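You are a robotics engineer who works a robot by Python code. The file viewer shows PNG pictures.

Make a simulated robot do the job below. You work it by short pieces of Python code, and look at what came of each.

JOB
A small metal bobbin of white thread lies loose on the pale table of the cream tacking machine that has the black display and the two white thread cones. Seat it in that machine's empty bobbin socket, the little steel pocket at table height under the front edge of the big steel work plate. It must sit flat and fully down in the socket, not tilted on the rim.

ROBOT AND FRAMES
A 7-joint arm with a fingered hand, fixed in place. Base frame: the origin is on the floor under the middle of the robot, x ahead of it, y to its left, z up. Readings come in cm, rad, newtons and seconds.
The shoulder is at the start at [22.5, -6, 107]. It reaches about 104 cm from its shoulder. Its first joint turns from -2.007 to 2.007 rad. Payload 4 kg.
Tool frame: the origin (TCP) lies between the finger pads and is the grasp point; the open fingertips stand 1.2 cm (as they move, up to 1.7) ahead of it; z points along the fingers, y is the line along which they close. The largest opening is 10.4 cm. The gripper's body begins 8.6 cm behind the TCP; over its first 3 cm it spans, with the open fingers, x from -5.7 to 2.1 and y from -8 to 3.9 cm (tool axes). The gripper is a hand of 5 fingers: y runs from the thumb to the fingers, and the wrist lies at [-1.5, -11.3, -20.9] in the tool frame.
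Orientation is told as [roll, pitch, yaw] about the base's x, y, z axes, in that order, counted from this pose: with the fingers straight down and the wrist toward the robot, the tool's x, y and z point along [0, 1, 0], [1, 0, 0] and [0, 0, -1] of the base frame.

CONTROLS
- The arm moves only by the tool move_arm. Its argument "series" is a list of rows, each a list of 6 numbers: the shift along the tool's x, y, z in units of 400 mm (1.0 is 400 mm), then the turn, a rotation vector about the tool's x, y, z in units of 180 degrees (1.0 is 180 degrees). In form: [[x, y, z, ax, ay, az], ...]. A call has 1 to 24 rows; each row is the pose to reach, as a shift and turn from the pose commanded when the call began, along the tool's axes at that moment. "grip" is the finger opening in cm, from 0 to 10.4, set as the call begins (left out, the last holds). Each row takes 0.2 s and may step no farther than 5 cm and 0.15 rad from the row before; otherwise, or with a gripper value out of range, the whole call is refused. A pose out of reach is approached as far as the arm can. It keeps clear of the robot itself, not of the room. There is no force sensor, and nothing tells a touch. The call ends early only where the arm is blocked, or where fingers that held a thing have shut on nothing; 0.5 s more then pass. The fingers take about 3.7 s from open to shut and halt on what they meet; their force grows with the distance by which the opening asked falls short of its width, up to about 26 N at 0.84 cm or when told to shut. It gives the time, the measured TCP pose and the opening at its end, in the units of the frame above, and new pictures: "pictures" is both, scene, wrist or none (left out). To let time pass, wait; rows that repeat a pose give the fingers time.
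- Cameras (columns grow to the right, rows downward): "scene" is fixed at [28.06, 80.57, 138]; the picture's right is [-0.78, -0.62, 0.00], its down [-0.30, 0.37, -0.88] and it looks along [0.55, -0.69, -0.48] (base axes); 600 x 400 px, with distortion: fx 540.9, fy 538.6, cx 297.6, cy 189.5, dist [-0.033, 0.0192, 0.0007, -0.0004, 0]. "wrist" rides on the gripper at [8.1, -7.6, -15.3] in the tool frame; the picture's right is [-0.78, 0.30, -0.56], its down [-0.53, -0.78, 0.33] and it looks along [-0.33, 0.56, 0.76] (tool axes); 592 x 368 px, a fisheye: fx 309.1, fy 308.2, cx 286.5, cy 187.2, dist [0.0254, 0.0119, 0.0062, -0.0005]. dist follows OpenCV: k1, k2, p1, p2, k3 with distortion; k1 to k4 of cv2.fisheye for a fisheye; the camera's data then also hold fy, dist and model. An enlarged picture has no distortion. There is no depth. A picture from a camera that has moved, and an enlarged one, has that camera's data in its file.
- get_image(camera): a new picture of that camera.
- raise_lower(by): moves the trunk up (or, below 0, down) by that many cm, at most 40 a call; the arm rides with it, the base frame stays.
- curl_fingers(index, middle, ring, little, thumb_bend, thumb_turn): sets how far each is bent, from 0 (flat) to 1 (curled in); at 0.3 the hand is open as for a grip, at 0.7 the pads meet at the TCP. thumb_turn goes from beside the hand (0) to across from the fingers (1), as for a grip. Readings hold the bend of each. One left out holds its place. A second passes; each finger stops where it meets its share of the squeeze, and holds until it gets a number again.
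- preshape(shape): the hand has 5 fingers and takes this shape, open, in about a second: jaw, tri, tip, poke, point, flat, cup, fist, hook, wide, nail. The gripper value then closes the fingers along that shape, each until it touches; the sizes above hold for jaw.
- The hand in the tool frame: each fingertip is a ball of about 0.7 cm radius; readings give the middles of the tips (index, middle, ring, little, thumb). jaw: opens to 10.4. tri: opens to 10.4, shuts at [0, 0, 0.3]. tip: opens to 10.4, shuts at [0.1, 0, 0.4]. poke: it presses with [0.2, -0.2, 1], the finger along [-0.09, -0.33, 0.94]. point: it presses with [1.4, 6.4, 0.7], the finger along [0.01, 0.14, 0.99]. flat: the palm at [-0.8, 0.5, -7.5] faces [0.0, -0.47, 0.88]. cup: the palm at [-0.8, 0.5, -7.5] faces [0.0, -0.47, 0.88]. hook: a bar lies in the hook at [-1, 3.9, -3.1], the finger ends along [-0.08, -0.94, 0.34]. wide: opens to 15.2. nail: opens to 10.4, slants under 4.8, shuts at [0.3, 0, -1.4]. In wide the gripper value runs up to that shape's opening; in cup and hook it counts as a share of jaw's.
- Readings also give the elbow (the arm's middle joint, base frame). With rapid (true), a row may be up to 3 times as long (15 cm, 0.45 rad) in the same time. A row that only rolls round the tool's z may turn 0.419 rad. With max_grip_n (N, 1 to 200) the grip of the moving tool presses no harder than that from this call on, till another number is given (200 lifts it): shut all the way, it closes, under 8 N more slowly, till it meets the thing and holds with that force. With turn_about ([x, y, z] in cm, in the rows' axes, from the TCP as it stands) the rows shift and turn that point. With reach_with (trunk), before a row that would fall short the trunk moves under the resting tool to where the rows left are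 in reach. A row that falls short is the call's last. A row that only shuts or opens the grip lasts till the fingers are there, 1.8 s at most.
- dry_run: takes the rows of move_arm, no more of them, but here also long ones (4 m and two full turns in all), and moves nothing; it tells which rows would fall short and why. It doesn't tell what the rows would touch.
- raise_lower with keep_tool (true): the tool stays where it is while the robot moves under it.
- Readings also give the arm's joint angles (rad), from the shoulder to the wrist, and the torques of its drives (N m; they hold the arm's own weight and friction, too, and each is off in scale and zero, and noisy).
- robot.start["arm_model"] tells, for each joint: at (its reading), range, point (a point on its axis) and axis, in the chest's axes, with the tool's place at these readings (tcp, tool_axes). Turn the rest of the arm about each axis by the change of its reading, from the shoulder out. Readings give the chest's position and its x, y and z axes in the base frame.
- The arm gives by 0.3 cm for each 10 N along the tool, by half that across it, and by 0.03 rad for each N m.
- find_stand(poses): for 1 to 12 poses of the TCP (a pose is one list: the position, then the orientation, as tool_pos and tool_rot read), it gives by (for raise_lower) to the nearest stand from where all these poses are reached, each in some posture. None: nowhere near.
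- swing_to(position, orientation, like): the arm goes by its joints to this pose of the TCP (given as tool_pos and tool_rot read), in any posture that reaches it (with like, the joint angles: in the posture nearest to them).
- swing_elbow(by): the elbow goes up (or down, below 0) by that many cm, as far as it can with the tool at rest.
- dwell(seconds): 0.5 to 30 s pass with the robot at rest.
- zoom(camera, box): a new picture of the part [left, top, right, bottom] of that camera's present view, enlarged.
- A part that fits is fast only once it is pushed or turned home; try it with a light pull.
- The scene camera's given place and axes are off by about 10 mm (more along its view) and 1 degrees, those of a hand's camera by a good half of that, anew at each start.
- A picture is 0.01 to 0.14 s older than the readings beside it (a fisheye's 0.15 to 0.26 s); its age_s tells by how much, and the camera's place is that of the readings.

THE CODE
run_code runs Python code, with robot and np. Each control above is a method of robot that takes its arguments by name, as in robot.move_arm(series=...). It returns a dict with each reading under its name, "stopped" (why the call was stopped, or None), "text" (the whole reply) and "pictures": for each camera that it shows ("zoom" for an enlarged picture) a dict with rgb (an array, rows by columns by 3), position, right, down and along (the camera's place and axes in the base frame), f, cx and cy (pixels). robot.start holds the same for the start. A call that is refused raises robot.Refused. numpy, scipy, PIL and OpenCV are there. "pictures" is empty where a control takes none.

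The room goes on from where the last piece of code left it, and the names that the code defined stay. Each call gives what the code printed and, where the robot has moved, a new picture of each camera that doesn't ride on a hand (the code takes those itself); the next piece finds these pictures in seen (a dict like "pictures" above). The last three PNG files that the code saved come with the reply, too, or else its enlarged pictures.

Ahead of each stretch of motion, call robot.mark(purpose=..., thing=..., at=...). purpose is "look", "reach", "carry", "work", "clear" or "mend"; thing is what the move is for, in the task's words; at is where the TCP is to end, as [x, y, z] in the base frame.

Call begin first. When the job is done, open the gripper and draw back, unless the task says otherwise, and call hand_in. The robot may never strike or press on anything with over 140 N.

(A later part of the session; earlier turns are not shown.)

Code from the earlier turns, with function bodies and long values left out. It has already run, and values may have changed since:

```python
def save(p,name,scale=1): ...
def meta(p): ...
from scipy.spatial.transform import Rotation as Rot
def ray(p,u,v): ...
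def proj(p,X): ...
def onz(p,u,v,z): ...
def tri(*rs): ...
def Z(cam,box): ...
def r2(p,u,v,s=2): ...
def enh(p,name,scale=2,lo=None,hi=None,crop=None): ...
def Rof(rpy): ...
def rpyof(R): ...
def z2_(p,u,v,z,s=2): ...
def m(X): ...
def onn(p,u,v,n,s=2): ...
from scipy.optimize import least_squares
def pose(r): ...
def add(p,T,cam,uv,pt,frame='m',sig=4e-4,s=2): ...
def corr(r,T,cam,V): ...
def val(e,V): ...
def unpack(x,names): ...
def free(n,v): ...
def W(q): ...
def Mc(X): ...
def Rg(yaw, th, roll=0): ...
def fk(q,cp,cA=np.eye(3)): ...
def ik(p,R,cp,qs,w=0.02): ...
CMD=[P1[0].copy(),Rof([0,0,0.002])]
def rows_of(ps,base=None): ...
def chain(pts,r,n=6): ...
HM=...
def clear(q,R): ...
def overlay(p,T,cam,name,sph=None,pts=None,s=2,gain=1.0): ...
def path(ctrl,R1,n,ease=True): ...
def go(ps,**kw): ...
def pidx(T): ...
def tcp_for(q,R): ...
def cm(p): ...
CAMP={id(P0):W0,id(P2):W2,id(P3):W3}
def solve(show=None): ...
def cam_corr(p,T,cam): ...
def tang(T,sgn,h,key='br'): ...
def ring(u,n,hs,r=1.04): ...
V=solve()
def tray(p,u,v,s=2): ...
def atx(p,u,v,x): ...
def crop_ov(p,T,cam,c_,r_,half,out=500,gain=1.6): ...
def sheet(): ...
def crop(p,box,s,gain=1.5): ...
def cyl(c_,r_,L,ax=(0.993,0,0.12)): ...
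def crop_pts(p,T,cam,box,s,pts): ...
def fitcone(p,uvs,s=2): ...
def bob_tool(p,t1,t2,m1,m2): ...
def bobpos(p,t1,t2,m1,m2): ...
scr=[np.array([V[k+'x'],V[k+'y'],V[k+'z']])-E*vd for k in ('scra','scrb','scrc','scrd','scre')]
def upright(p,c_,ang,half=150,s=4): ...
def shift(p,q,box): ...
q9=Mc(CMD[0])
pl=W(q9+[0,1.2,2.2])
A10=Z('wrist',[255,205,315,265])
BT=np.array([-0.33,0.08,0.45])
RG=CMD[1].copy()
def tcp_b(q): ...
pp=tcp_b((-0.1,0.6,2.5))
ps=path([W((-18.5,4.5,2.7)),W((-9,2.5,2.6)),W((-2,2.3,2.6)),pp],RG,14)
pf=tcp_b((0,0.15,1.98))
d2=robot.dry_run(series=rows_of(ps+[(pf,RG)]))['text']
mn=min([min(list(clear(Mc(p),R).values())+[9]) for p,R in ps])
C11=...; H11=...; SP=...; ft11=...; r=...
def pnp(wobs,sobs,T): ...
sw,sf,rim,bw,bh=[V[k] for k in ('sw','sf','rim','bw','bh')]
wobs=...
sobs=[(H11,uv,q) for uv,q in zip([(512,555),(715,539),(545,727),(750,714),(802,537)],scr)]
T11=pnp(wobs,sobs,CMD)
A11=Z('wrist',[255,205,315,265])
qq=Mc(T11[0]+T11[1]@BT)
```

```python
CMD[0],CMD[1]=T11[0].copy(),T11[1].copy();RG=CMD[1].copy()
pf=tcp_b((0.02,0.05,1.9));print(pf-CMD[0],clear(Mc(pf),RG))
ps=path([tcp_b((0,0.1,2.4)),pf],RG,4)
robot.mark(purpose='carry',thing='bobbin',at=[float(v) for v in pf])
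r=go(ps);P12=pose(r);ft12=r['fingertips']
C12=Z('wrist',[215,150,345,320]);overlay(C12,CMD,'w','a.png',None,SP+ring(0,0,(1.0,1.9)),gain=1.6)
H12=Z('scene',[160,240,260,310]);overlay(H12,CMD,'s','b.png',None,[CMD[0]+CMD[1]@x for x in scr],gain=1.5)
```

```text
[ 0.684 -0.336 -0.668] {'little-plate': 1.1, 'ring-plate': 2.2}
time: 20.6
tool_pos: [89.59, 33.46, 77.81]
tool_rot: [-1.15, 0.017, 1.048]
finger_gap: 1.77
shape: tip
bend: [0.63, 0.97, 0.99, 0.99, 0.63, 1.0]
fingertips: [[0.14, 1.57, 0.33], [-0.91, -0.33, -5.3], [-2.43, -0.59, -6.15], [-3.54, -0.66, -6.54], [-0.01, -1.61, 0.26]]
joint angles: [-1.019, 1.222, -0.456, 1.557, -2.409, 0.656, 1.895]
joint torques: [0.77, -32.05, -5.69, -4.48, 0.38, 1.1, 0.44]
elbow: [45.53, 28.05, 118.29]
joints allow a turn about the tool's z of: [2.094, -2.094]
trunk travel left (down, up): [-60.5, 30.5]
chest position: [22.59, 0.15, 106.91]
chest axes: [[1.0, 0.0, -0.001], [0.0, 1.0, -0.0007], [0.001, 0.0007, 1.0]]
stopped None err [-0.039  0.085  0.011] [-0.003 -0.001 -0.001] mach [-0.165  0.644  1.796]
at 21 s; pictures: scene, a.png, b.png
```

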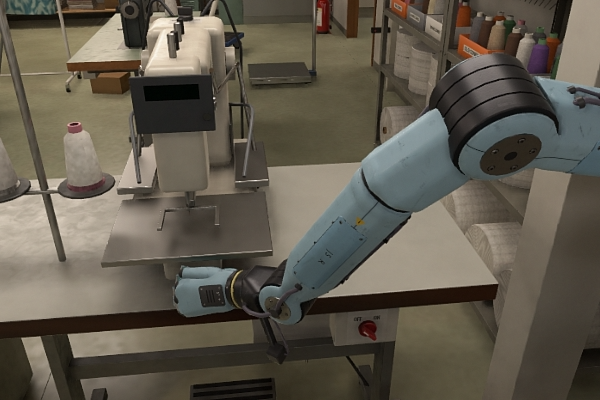

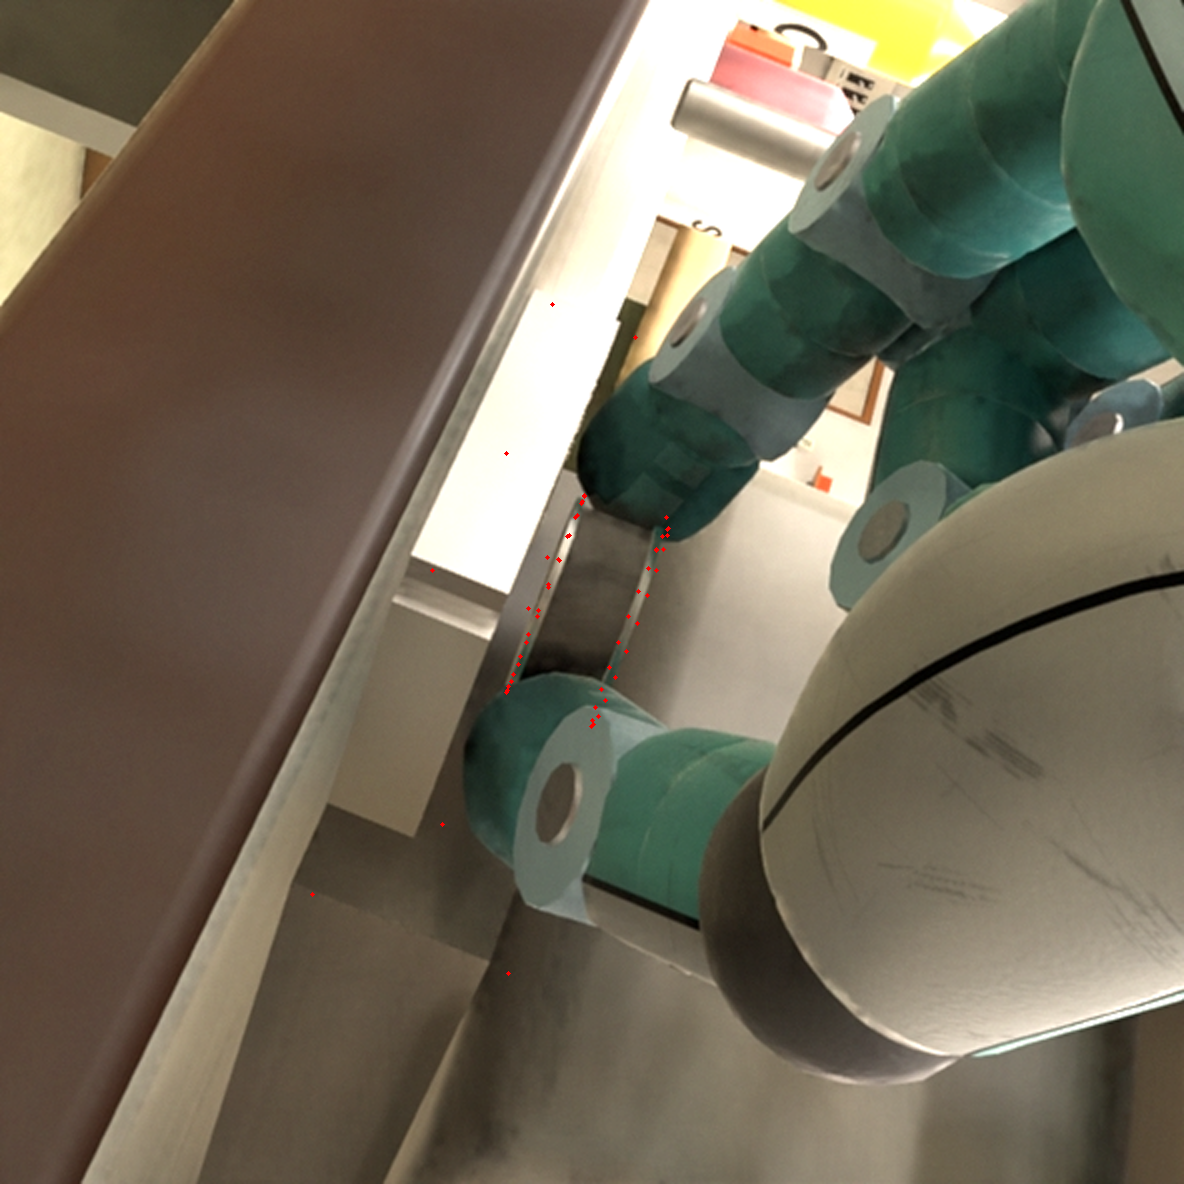

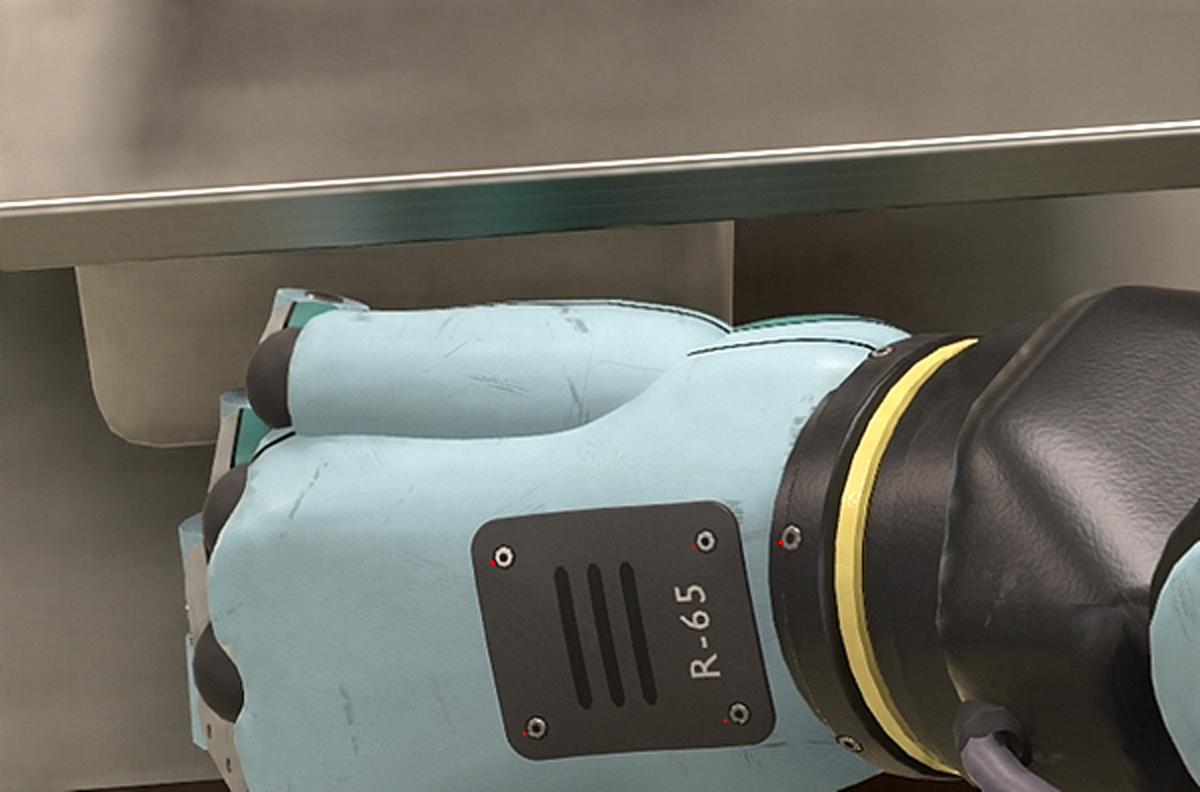

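```python
pf=CMD[0]+V['M']@np.array([0.1,-0.03,-0.27])
robot.mark(purpose='carry',thing='bobbin',at=[float(v) for v in pf])
r=go(path([pf],RG,2))
C13=Z('wrist',[235,190,335,290]);enh(C13,'a.png')
if r['stopped'] is None and r['finger_gap']>1.5:
    robot.mark(purpose='clear',thing='bobbin',at=[float(v) for v in pf])
    r=go([(CMD[0],CMD[1])],grip=2.7)
    C14=Z('wrist',[235,190,335,290]);enh(C14,'b.png')
```

```text
time: 21.1
tool_pos: [89.75, 33.37, 77.67]
tool_rot: [-1.152, 0.013, 1.048]
finger_gap: 1.83
shape: tip
bend: [0.64, 0.97, 0.99, 0.99, 0.63, 1.0]
fingertips: [[0.14, 1.57, 0.33], [-0.91, -0.33, -5.3], [-2.43, -0.59, -6.15], [-3.54, -0.66, -6.54], [0.02, -1.66, 0.27]]
joint angles: [-1.018, 1.225, -0.456, 1.552, -2.409, 0.658, 1.895]
joint torques: [1.49, -29.69, -5.04, -3.75, 0.35, 0.48, 0.5]
elbow: [45.59, 28.28, 117.85]
joints allow a turn about the tool's z of: [2.094, -2.094]
trunk travel left (down, up): [-60.5, 30.5]
chest position: [22.57, 0.14, 106.92]
chest axes: [[1.0, 0.0, -0.0008], [0.0, 1.0, -0.0007], [0.0008, 0.0007, 1.0]]
stopped None err [ 0.029 -0.055  0.141] [-0.    -0.005 -0.001] mach [-0.117  0.467  1.656]
time: 22.7
tool_pos: [89.67, 33.43, 77.6]
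tool_rot: [-1.152, 0.013, 1.048]
finger_gap: 3.04
shape: tip
bend: [0.57, 0.97, 0.99, 0.99, 0.59, 1.0]
fingertips: [[-0.08, 2.29, 0.43], [-0.91, -0.33, -5.3], [-2.43, -0.59, -6.15], [-3.54, -0.66, -6.54], [-0.17, -2.23, 0.27]]
joint angles: [-1.018, 1.229, -0.456, 1.548, -2.407, 0.658, 1.894]
joint torques: [0.15, -30.43, -5.3, -3.74, 0.55, 0.52, 0.44]
elbow: [46.07, 28.08, 117.98]
joints allow a turn about the tool's z of: [2.094, -2.094]
trunk travel left (down, up): [-60.5, 30.5]
chest position: [22.59, 0.14, 106.92]
chest axes: [[1.0, 0.0, -0.0009], [0.0, 1.0, -0.0007], [0.0009, 0.0007, 1.0]]
stopped None err [-0.051  0.005  0.071] [-0.    -0.005 -0.001] mach [-0.13   0.566  1.586]
at 23 s; pictures: scene, a.png, b.png
```

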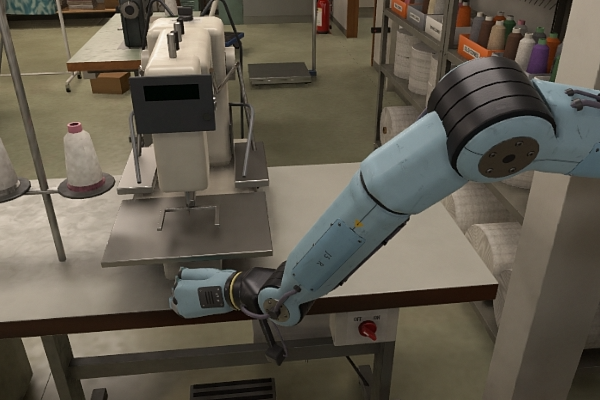

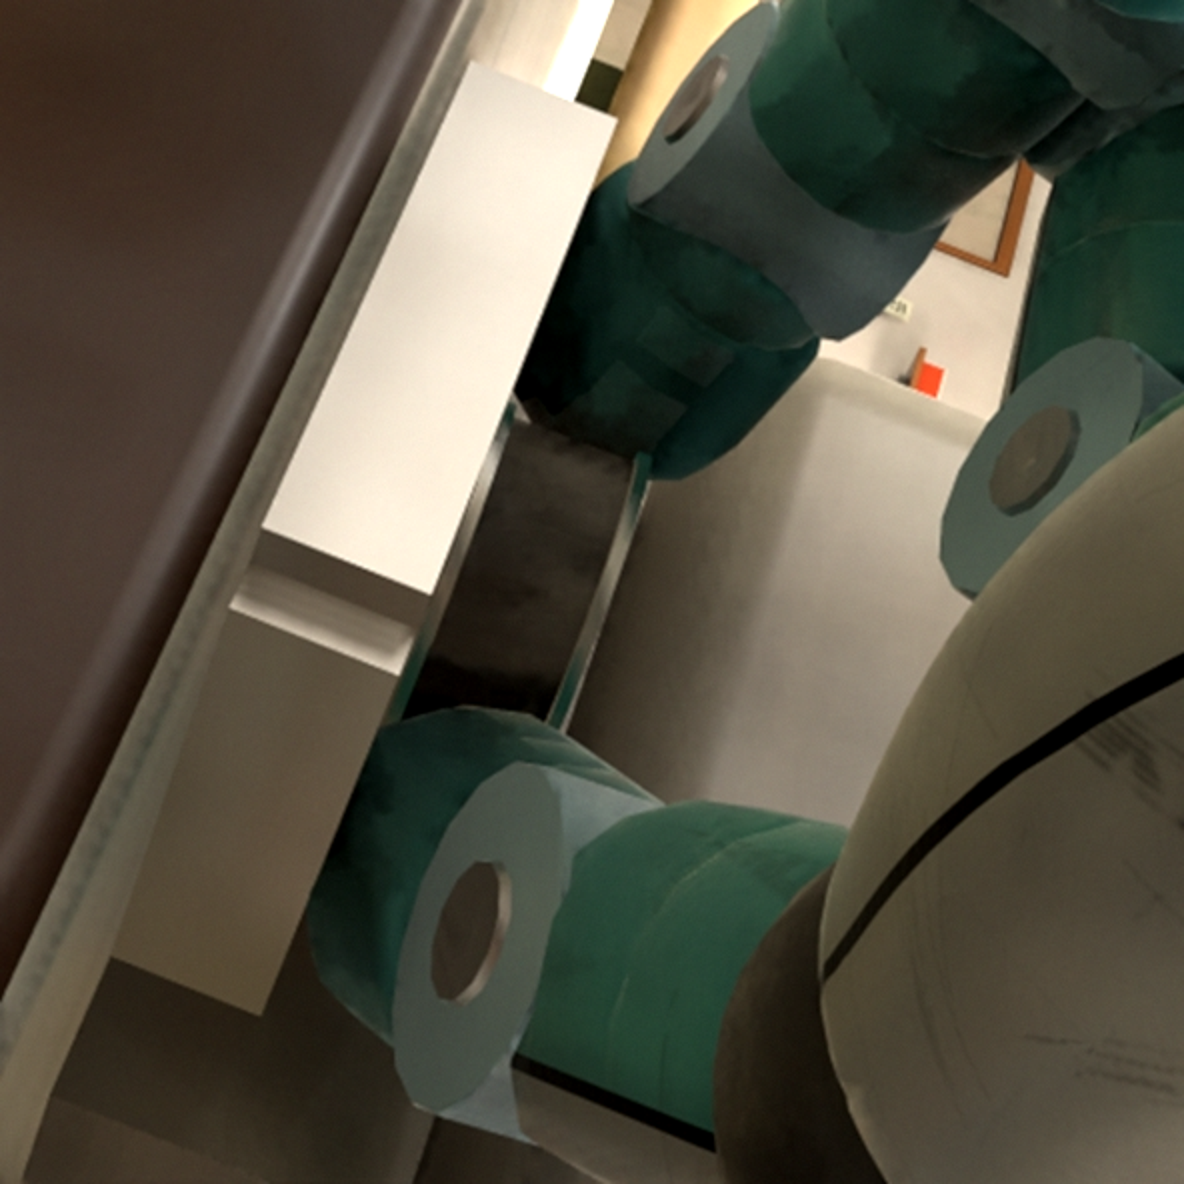

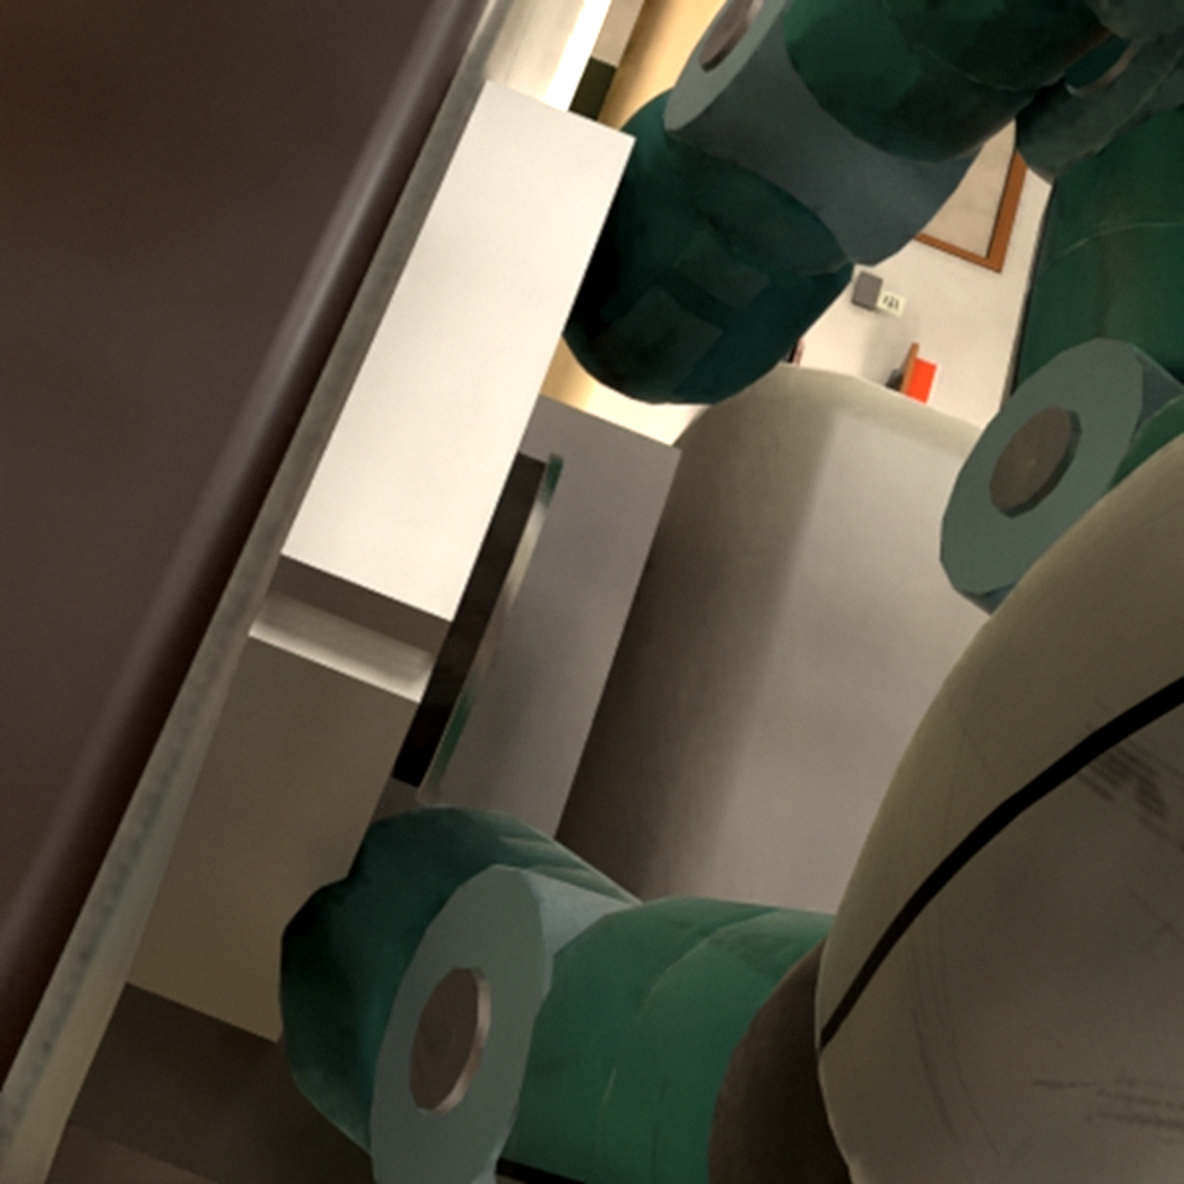

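```python
q=Mc(CMD[0]);pe=W((-10,13,9))
ps=path([W(q+[0,0.6,1.8]),W(q+[-1,7,2.5]),pe],RG,10)
for p,R in ps: print(Mc(p),clear(Mc(p),R))
d2=robot.dry_run(series=rows_of(ps))['text'];print(d2)
mn=min([min(list(clear(Mc(p),R).values())+[9]) for p,R in ps])
if 'every row' in d2 and mn>0.8:
    robot.mark(purpose='clear',thing='bobbin',at=[float(v) for v in pe])
    r=go(ps,grip=6)
    F1=Z('scene',[165,270,225,310]);enh(F1,'a.png')
    overlay(F1,CMD,'s','b.png',None,SP,gain=2.0)
    Wf=robot.get_image(camera='wrist')['pictures']['wrist'];u,v=proj(cam_corr(Wf,CMD,'w'),W((0,0,.8)))[0]
    F2=Z('wrist',[int(u-35),int(v-35),int(u+35),int(v+35)]);enh(F2,'c.png')
```

```text
[-0.162  1.03   2.164] {'little-plate': 1.2, 'ring-plate': 2.1}
[-0.495  2.276  2.9  ] {'little-plate': 2.2, 'ring-plate': 2.3}
[-1.195  3.969  3.649] {}
[-2.27   5.838  4.463] {}
[-3.654  7.679  5.353] {}
[-5.22   9.345  6.287] {}
[-6.807 10.747  7.2  ] {}
[-8.244 11.839  8.014] {}
[-9.361 12.597  8.642] {}
[-10.  13.   9.] {}
every row is in reach
fingertips at the last pose, as now bent (base frame): [[75.3, 37.0, 84.7], [69.9, 37.2, 87.8], [69.7, 37.0, 89.6], [69.6, 37.0, 90.8], [73.0, 33.1, 84.9]]
time: 25.3
tool_pos: [73.9, 35.22, 84.94]
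tool_rot: [-1.149, 0.016, 1.05]
finger_gap: 5.9
shape: tip
bend: [0.47, 0.93, 0.95, 0.96, 0.48, 1.0]
fingertips: [[-0.06, 3.65, 0.35], [-0.94, -0.39, -4.65], [-2.34, -0.67, -5.62], [-3.66, -0.97, -6.23], [-0.01, -3.79, 0.32]]
joint angles: [-1.295, 0.974, -0.447, 1.946, -2.238, 0.778, 1.847]
joint torques: [-0.19, -28.83, -5.64, -3.43, 0.45, 1.1, 0.34]
elbow: [34.45, 29.18, 127.86]
joints allow a turn about the tool's z of: [3.316, -4.014]
trunk travel left (down, up): [-60.5, 30.5]
chest position: [22.57, 0.06, 107.0]
chest axes: [[1.0, 0.0, -0.0008], [0.0, 1.0, -0.0008], [0.0008, 0.0008, 1.0]]
stopped None err [ 0.011  0.071 -0.074] [-0.001 -0.     0.001] mach [-9.942 13.042  8.926]
at 25 s; pictures: scene, a.png, b.png, c.png
```

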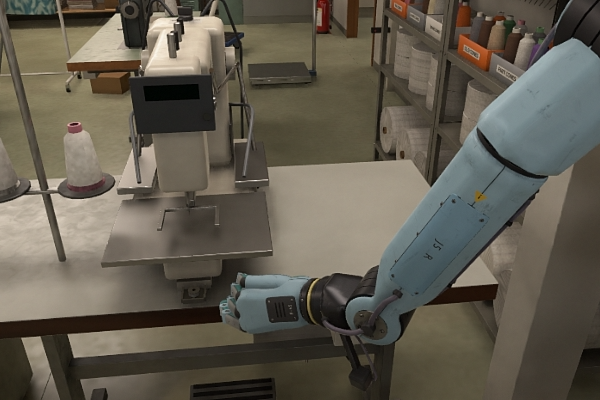

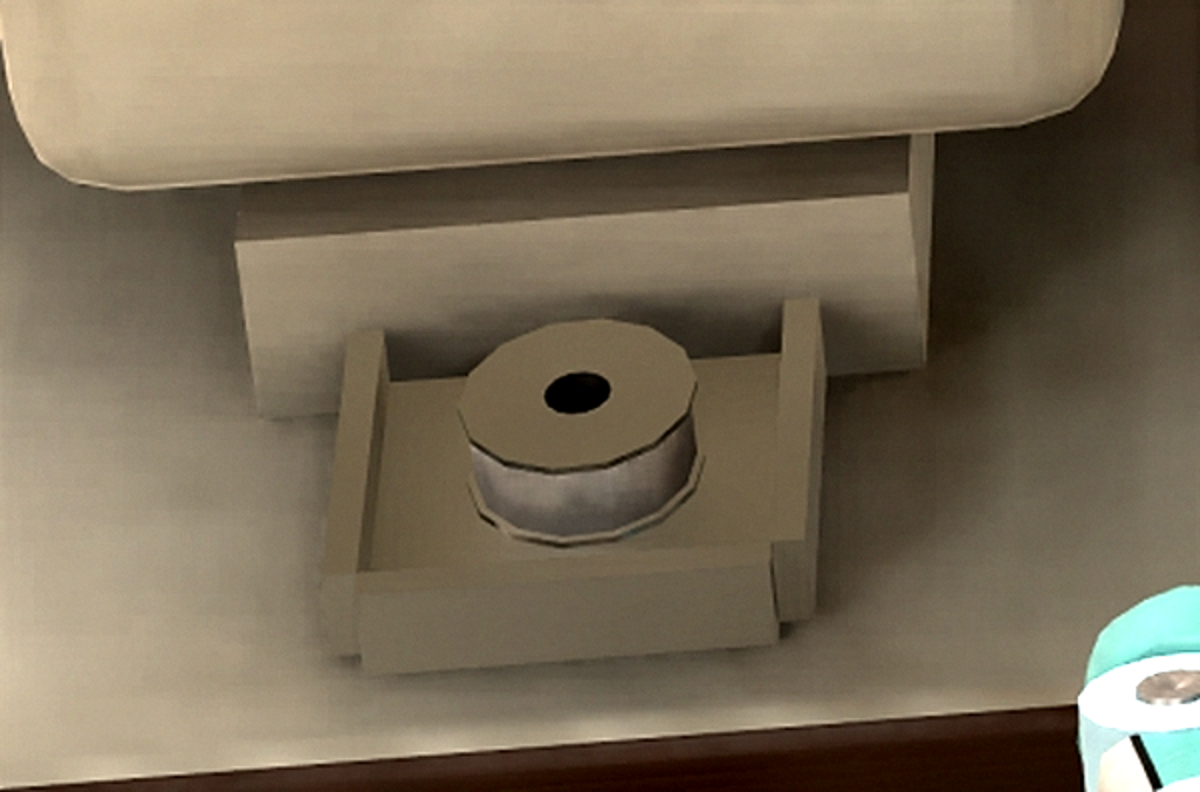

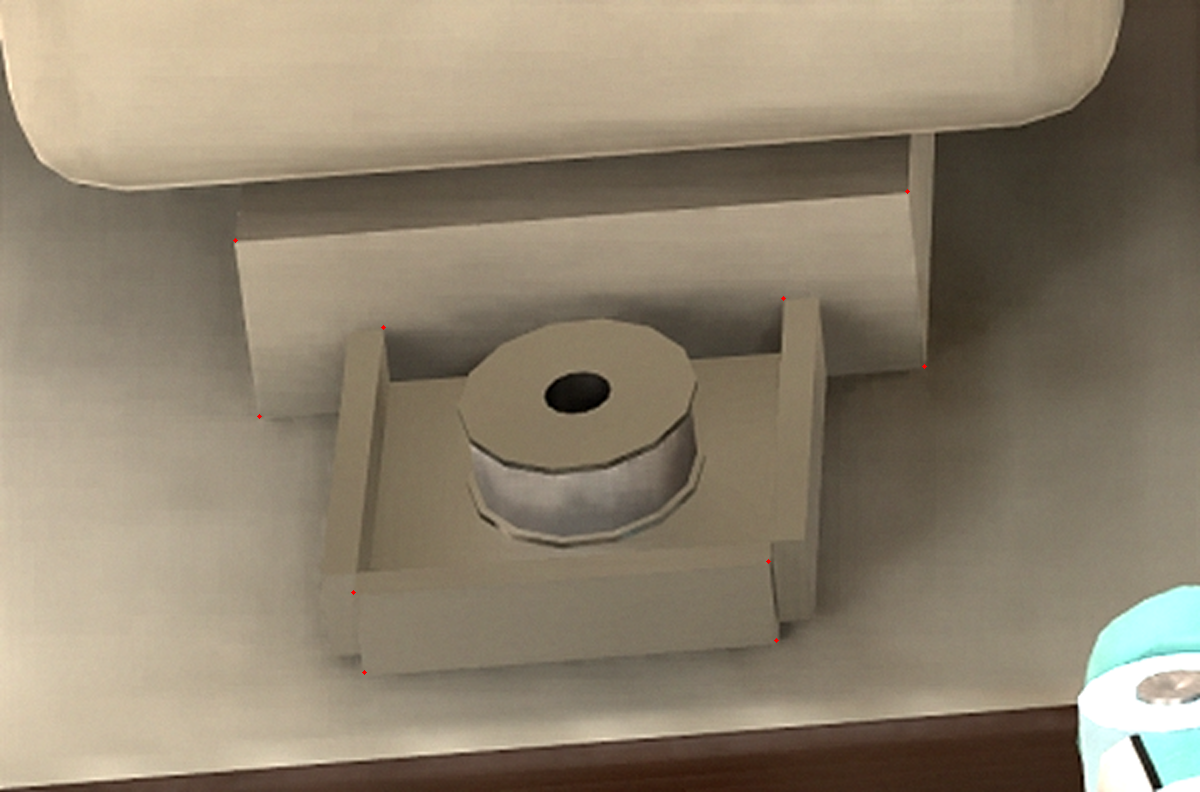

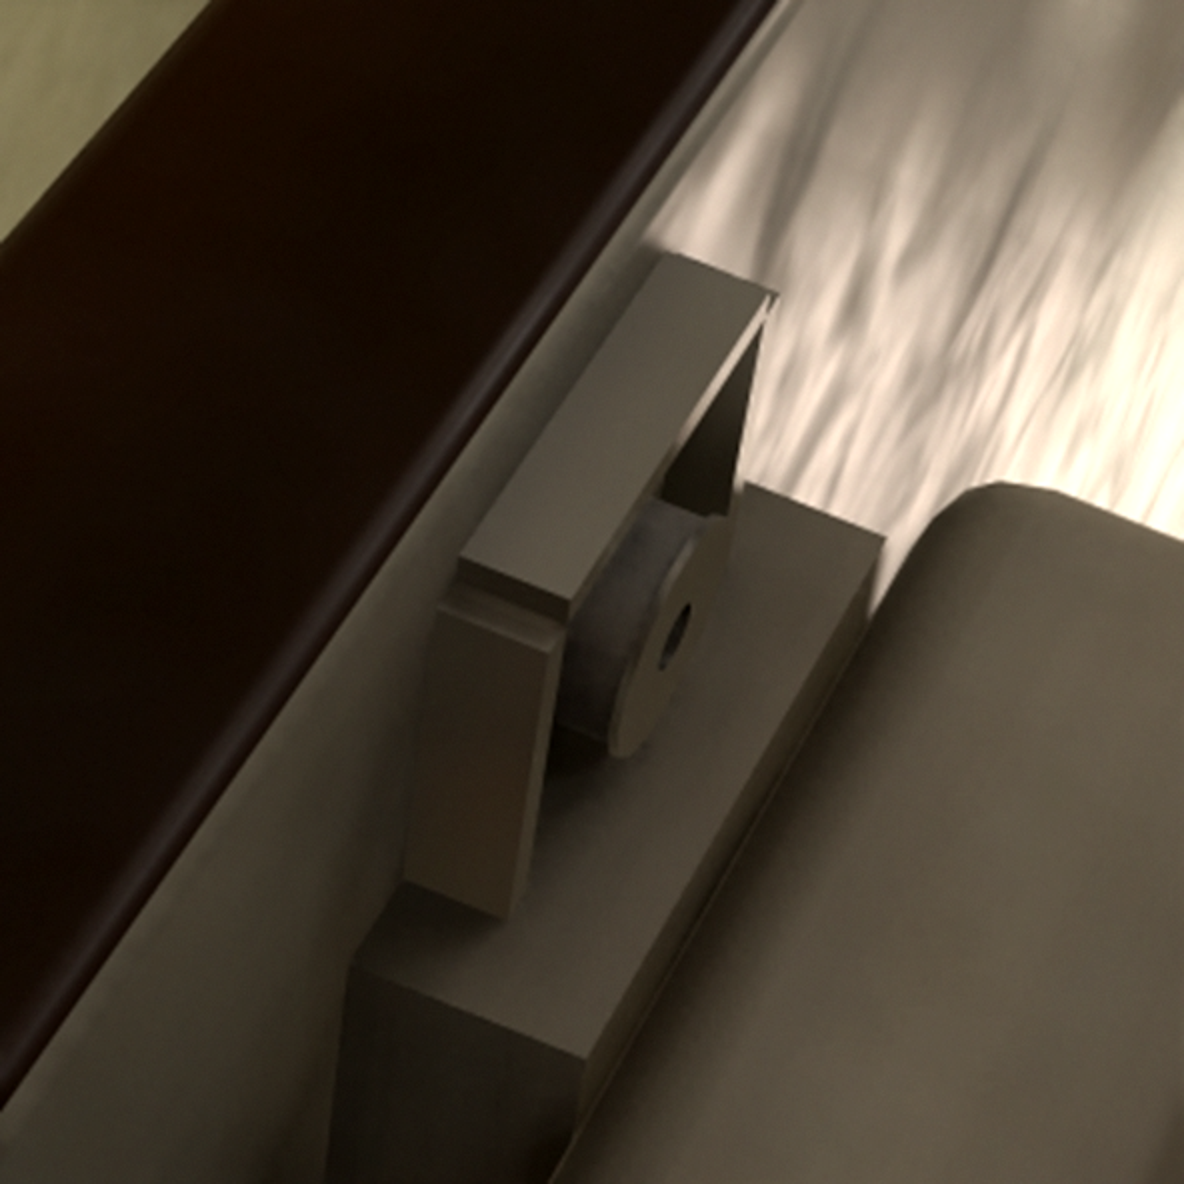

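```python
Tf=pnp([(F2,uv,q) for uv,q in [((664,253),(sw,sf,0)),((768,293),(sw,sf,rim)),((461,556),(-sw,sf,0)),((571,601),(-sw,sf,rim)),((886,538),(bw,-1.7,bh)),((586,1059),(-bw,-1.7,bh))]],[],CMD)
X,e=tri(r2(cam_corr(F1,Tf,'s'),577,393),r2(cam_corr(F2,Tf,'w'),675,636))
print('bobbin top centre from the socket centre',Mc(X),e,'expected height',0.3+V['bz'])
```

```text
[ 0.222  0.027 -0.224  0.    -0.002 -0.001] [ 0.6 -0.  -0.1  0.6 -0.7  0.   0.  -0.4 -0.2 -0.1  0.4 -0.1]
bobbin top centre from the socket centre [-0.05  -0.168  1.195] [np.float64(0.00252132005438837), np.float64(0.0025213200543854532)] expected height 1.207117813808411
at 25 s; pictures: none, as the robot has not moved
```

Request:
hand_in()

```text
Handed in.
```

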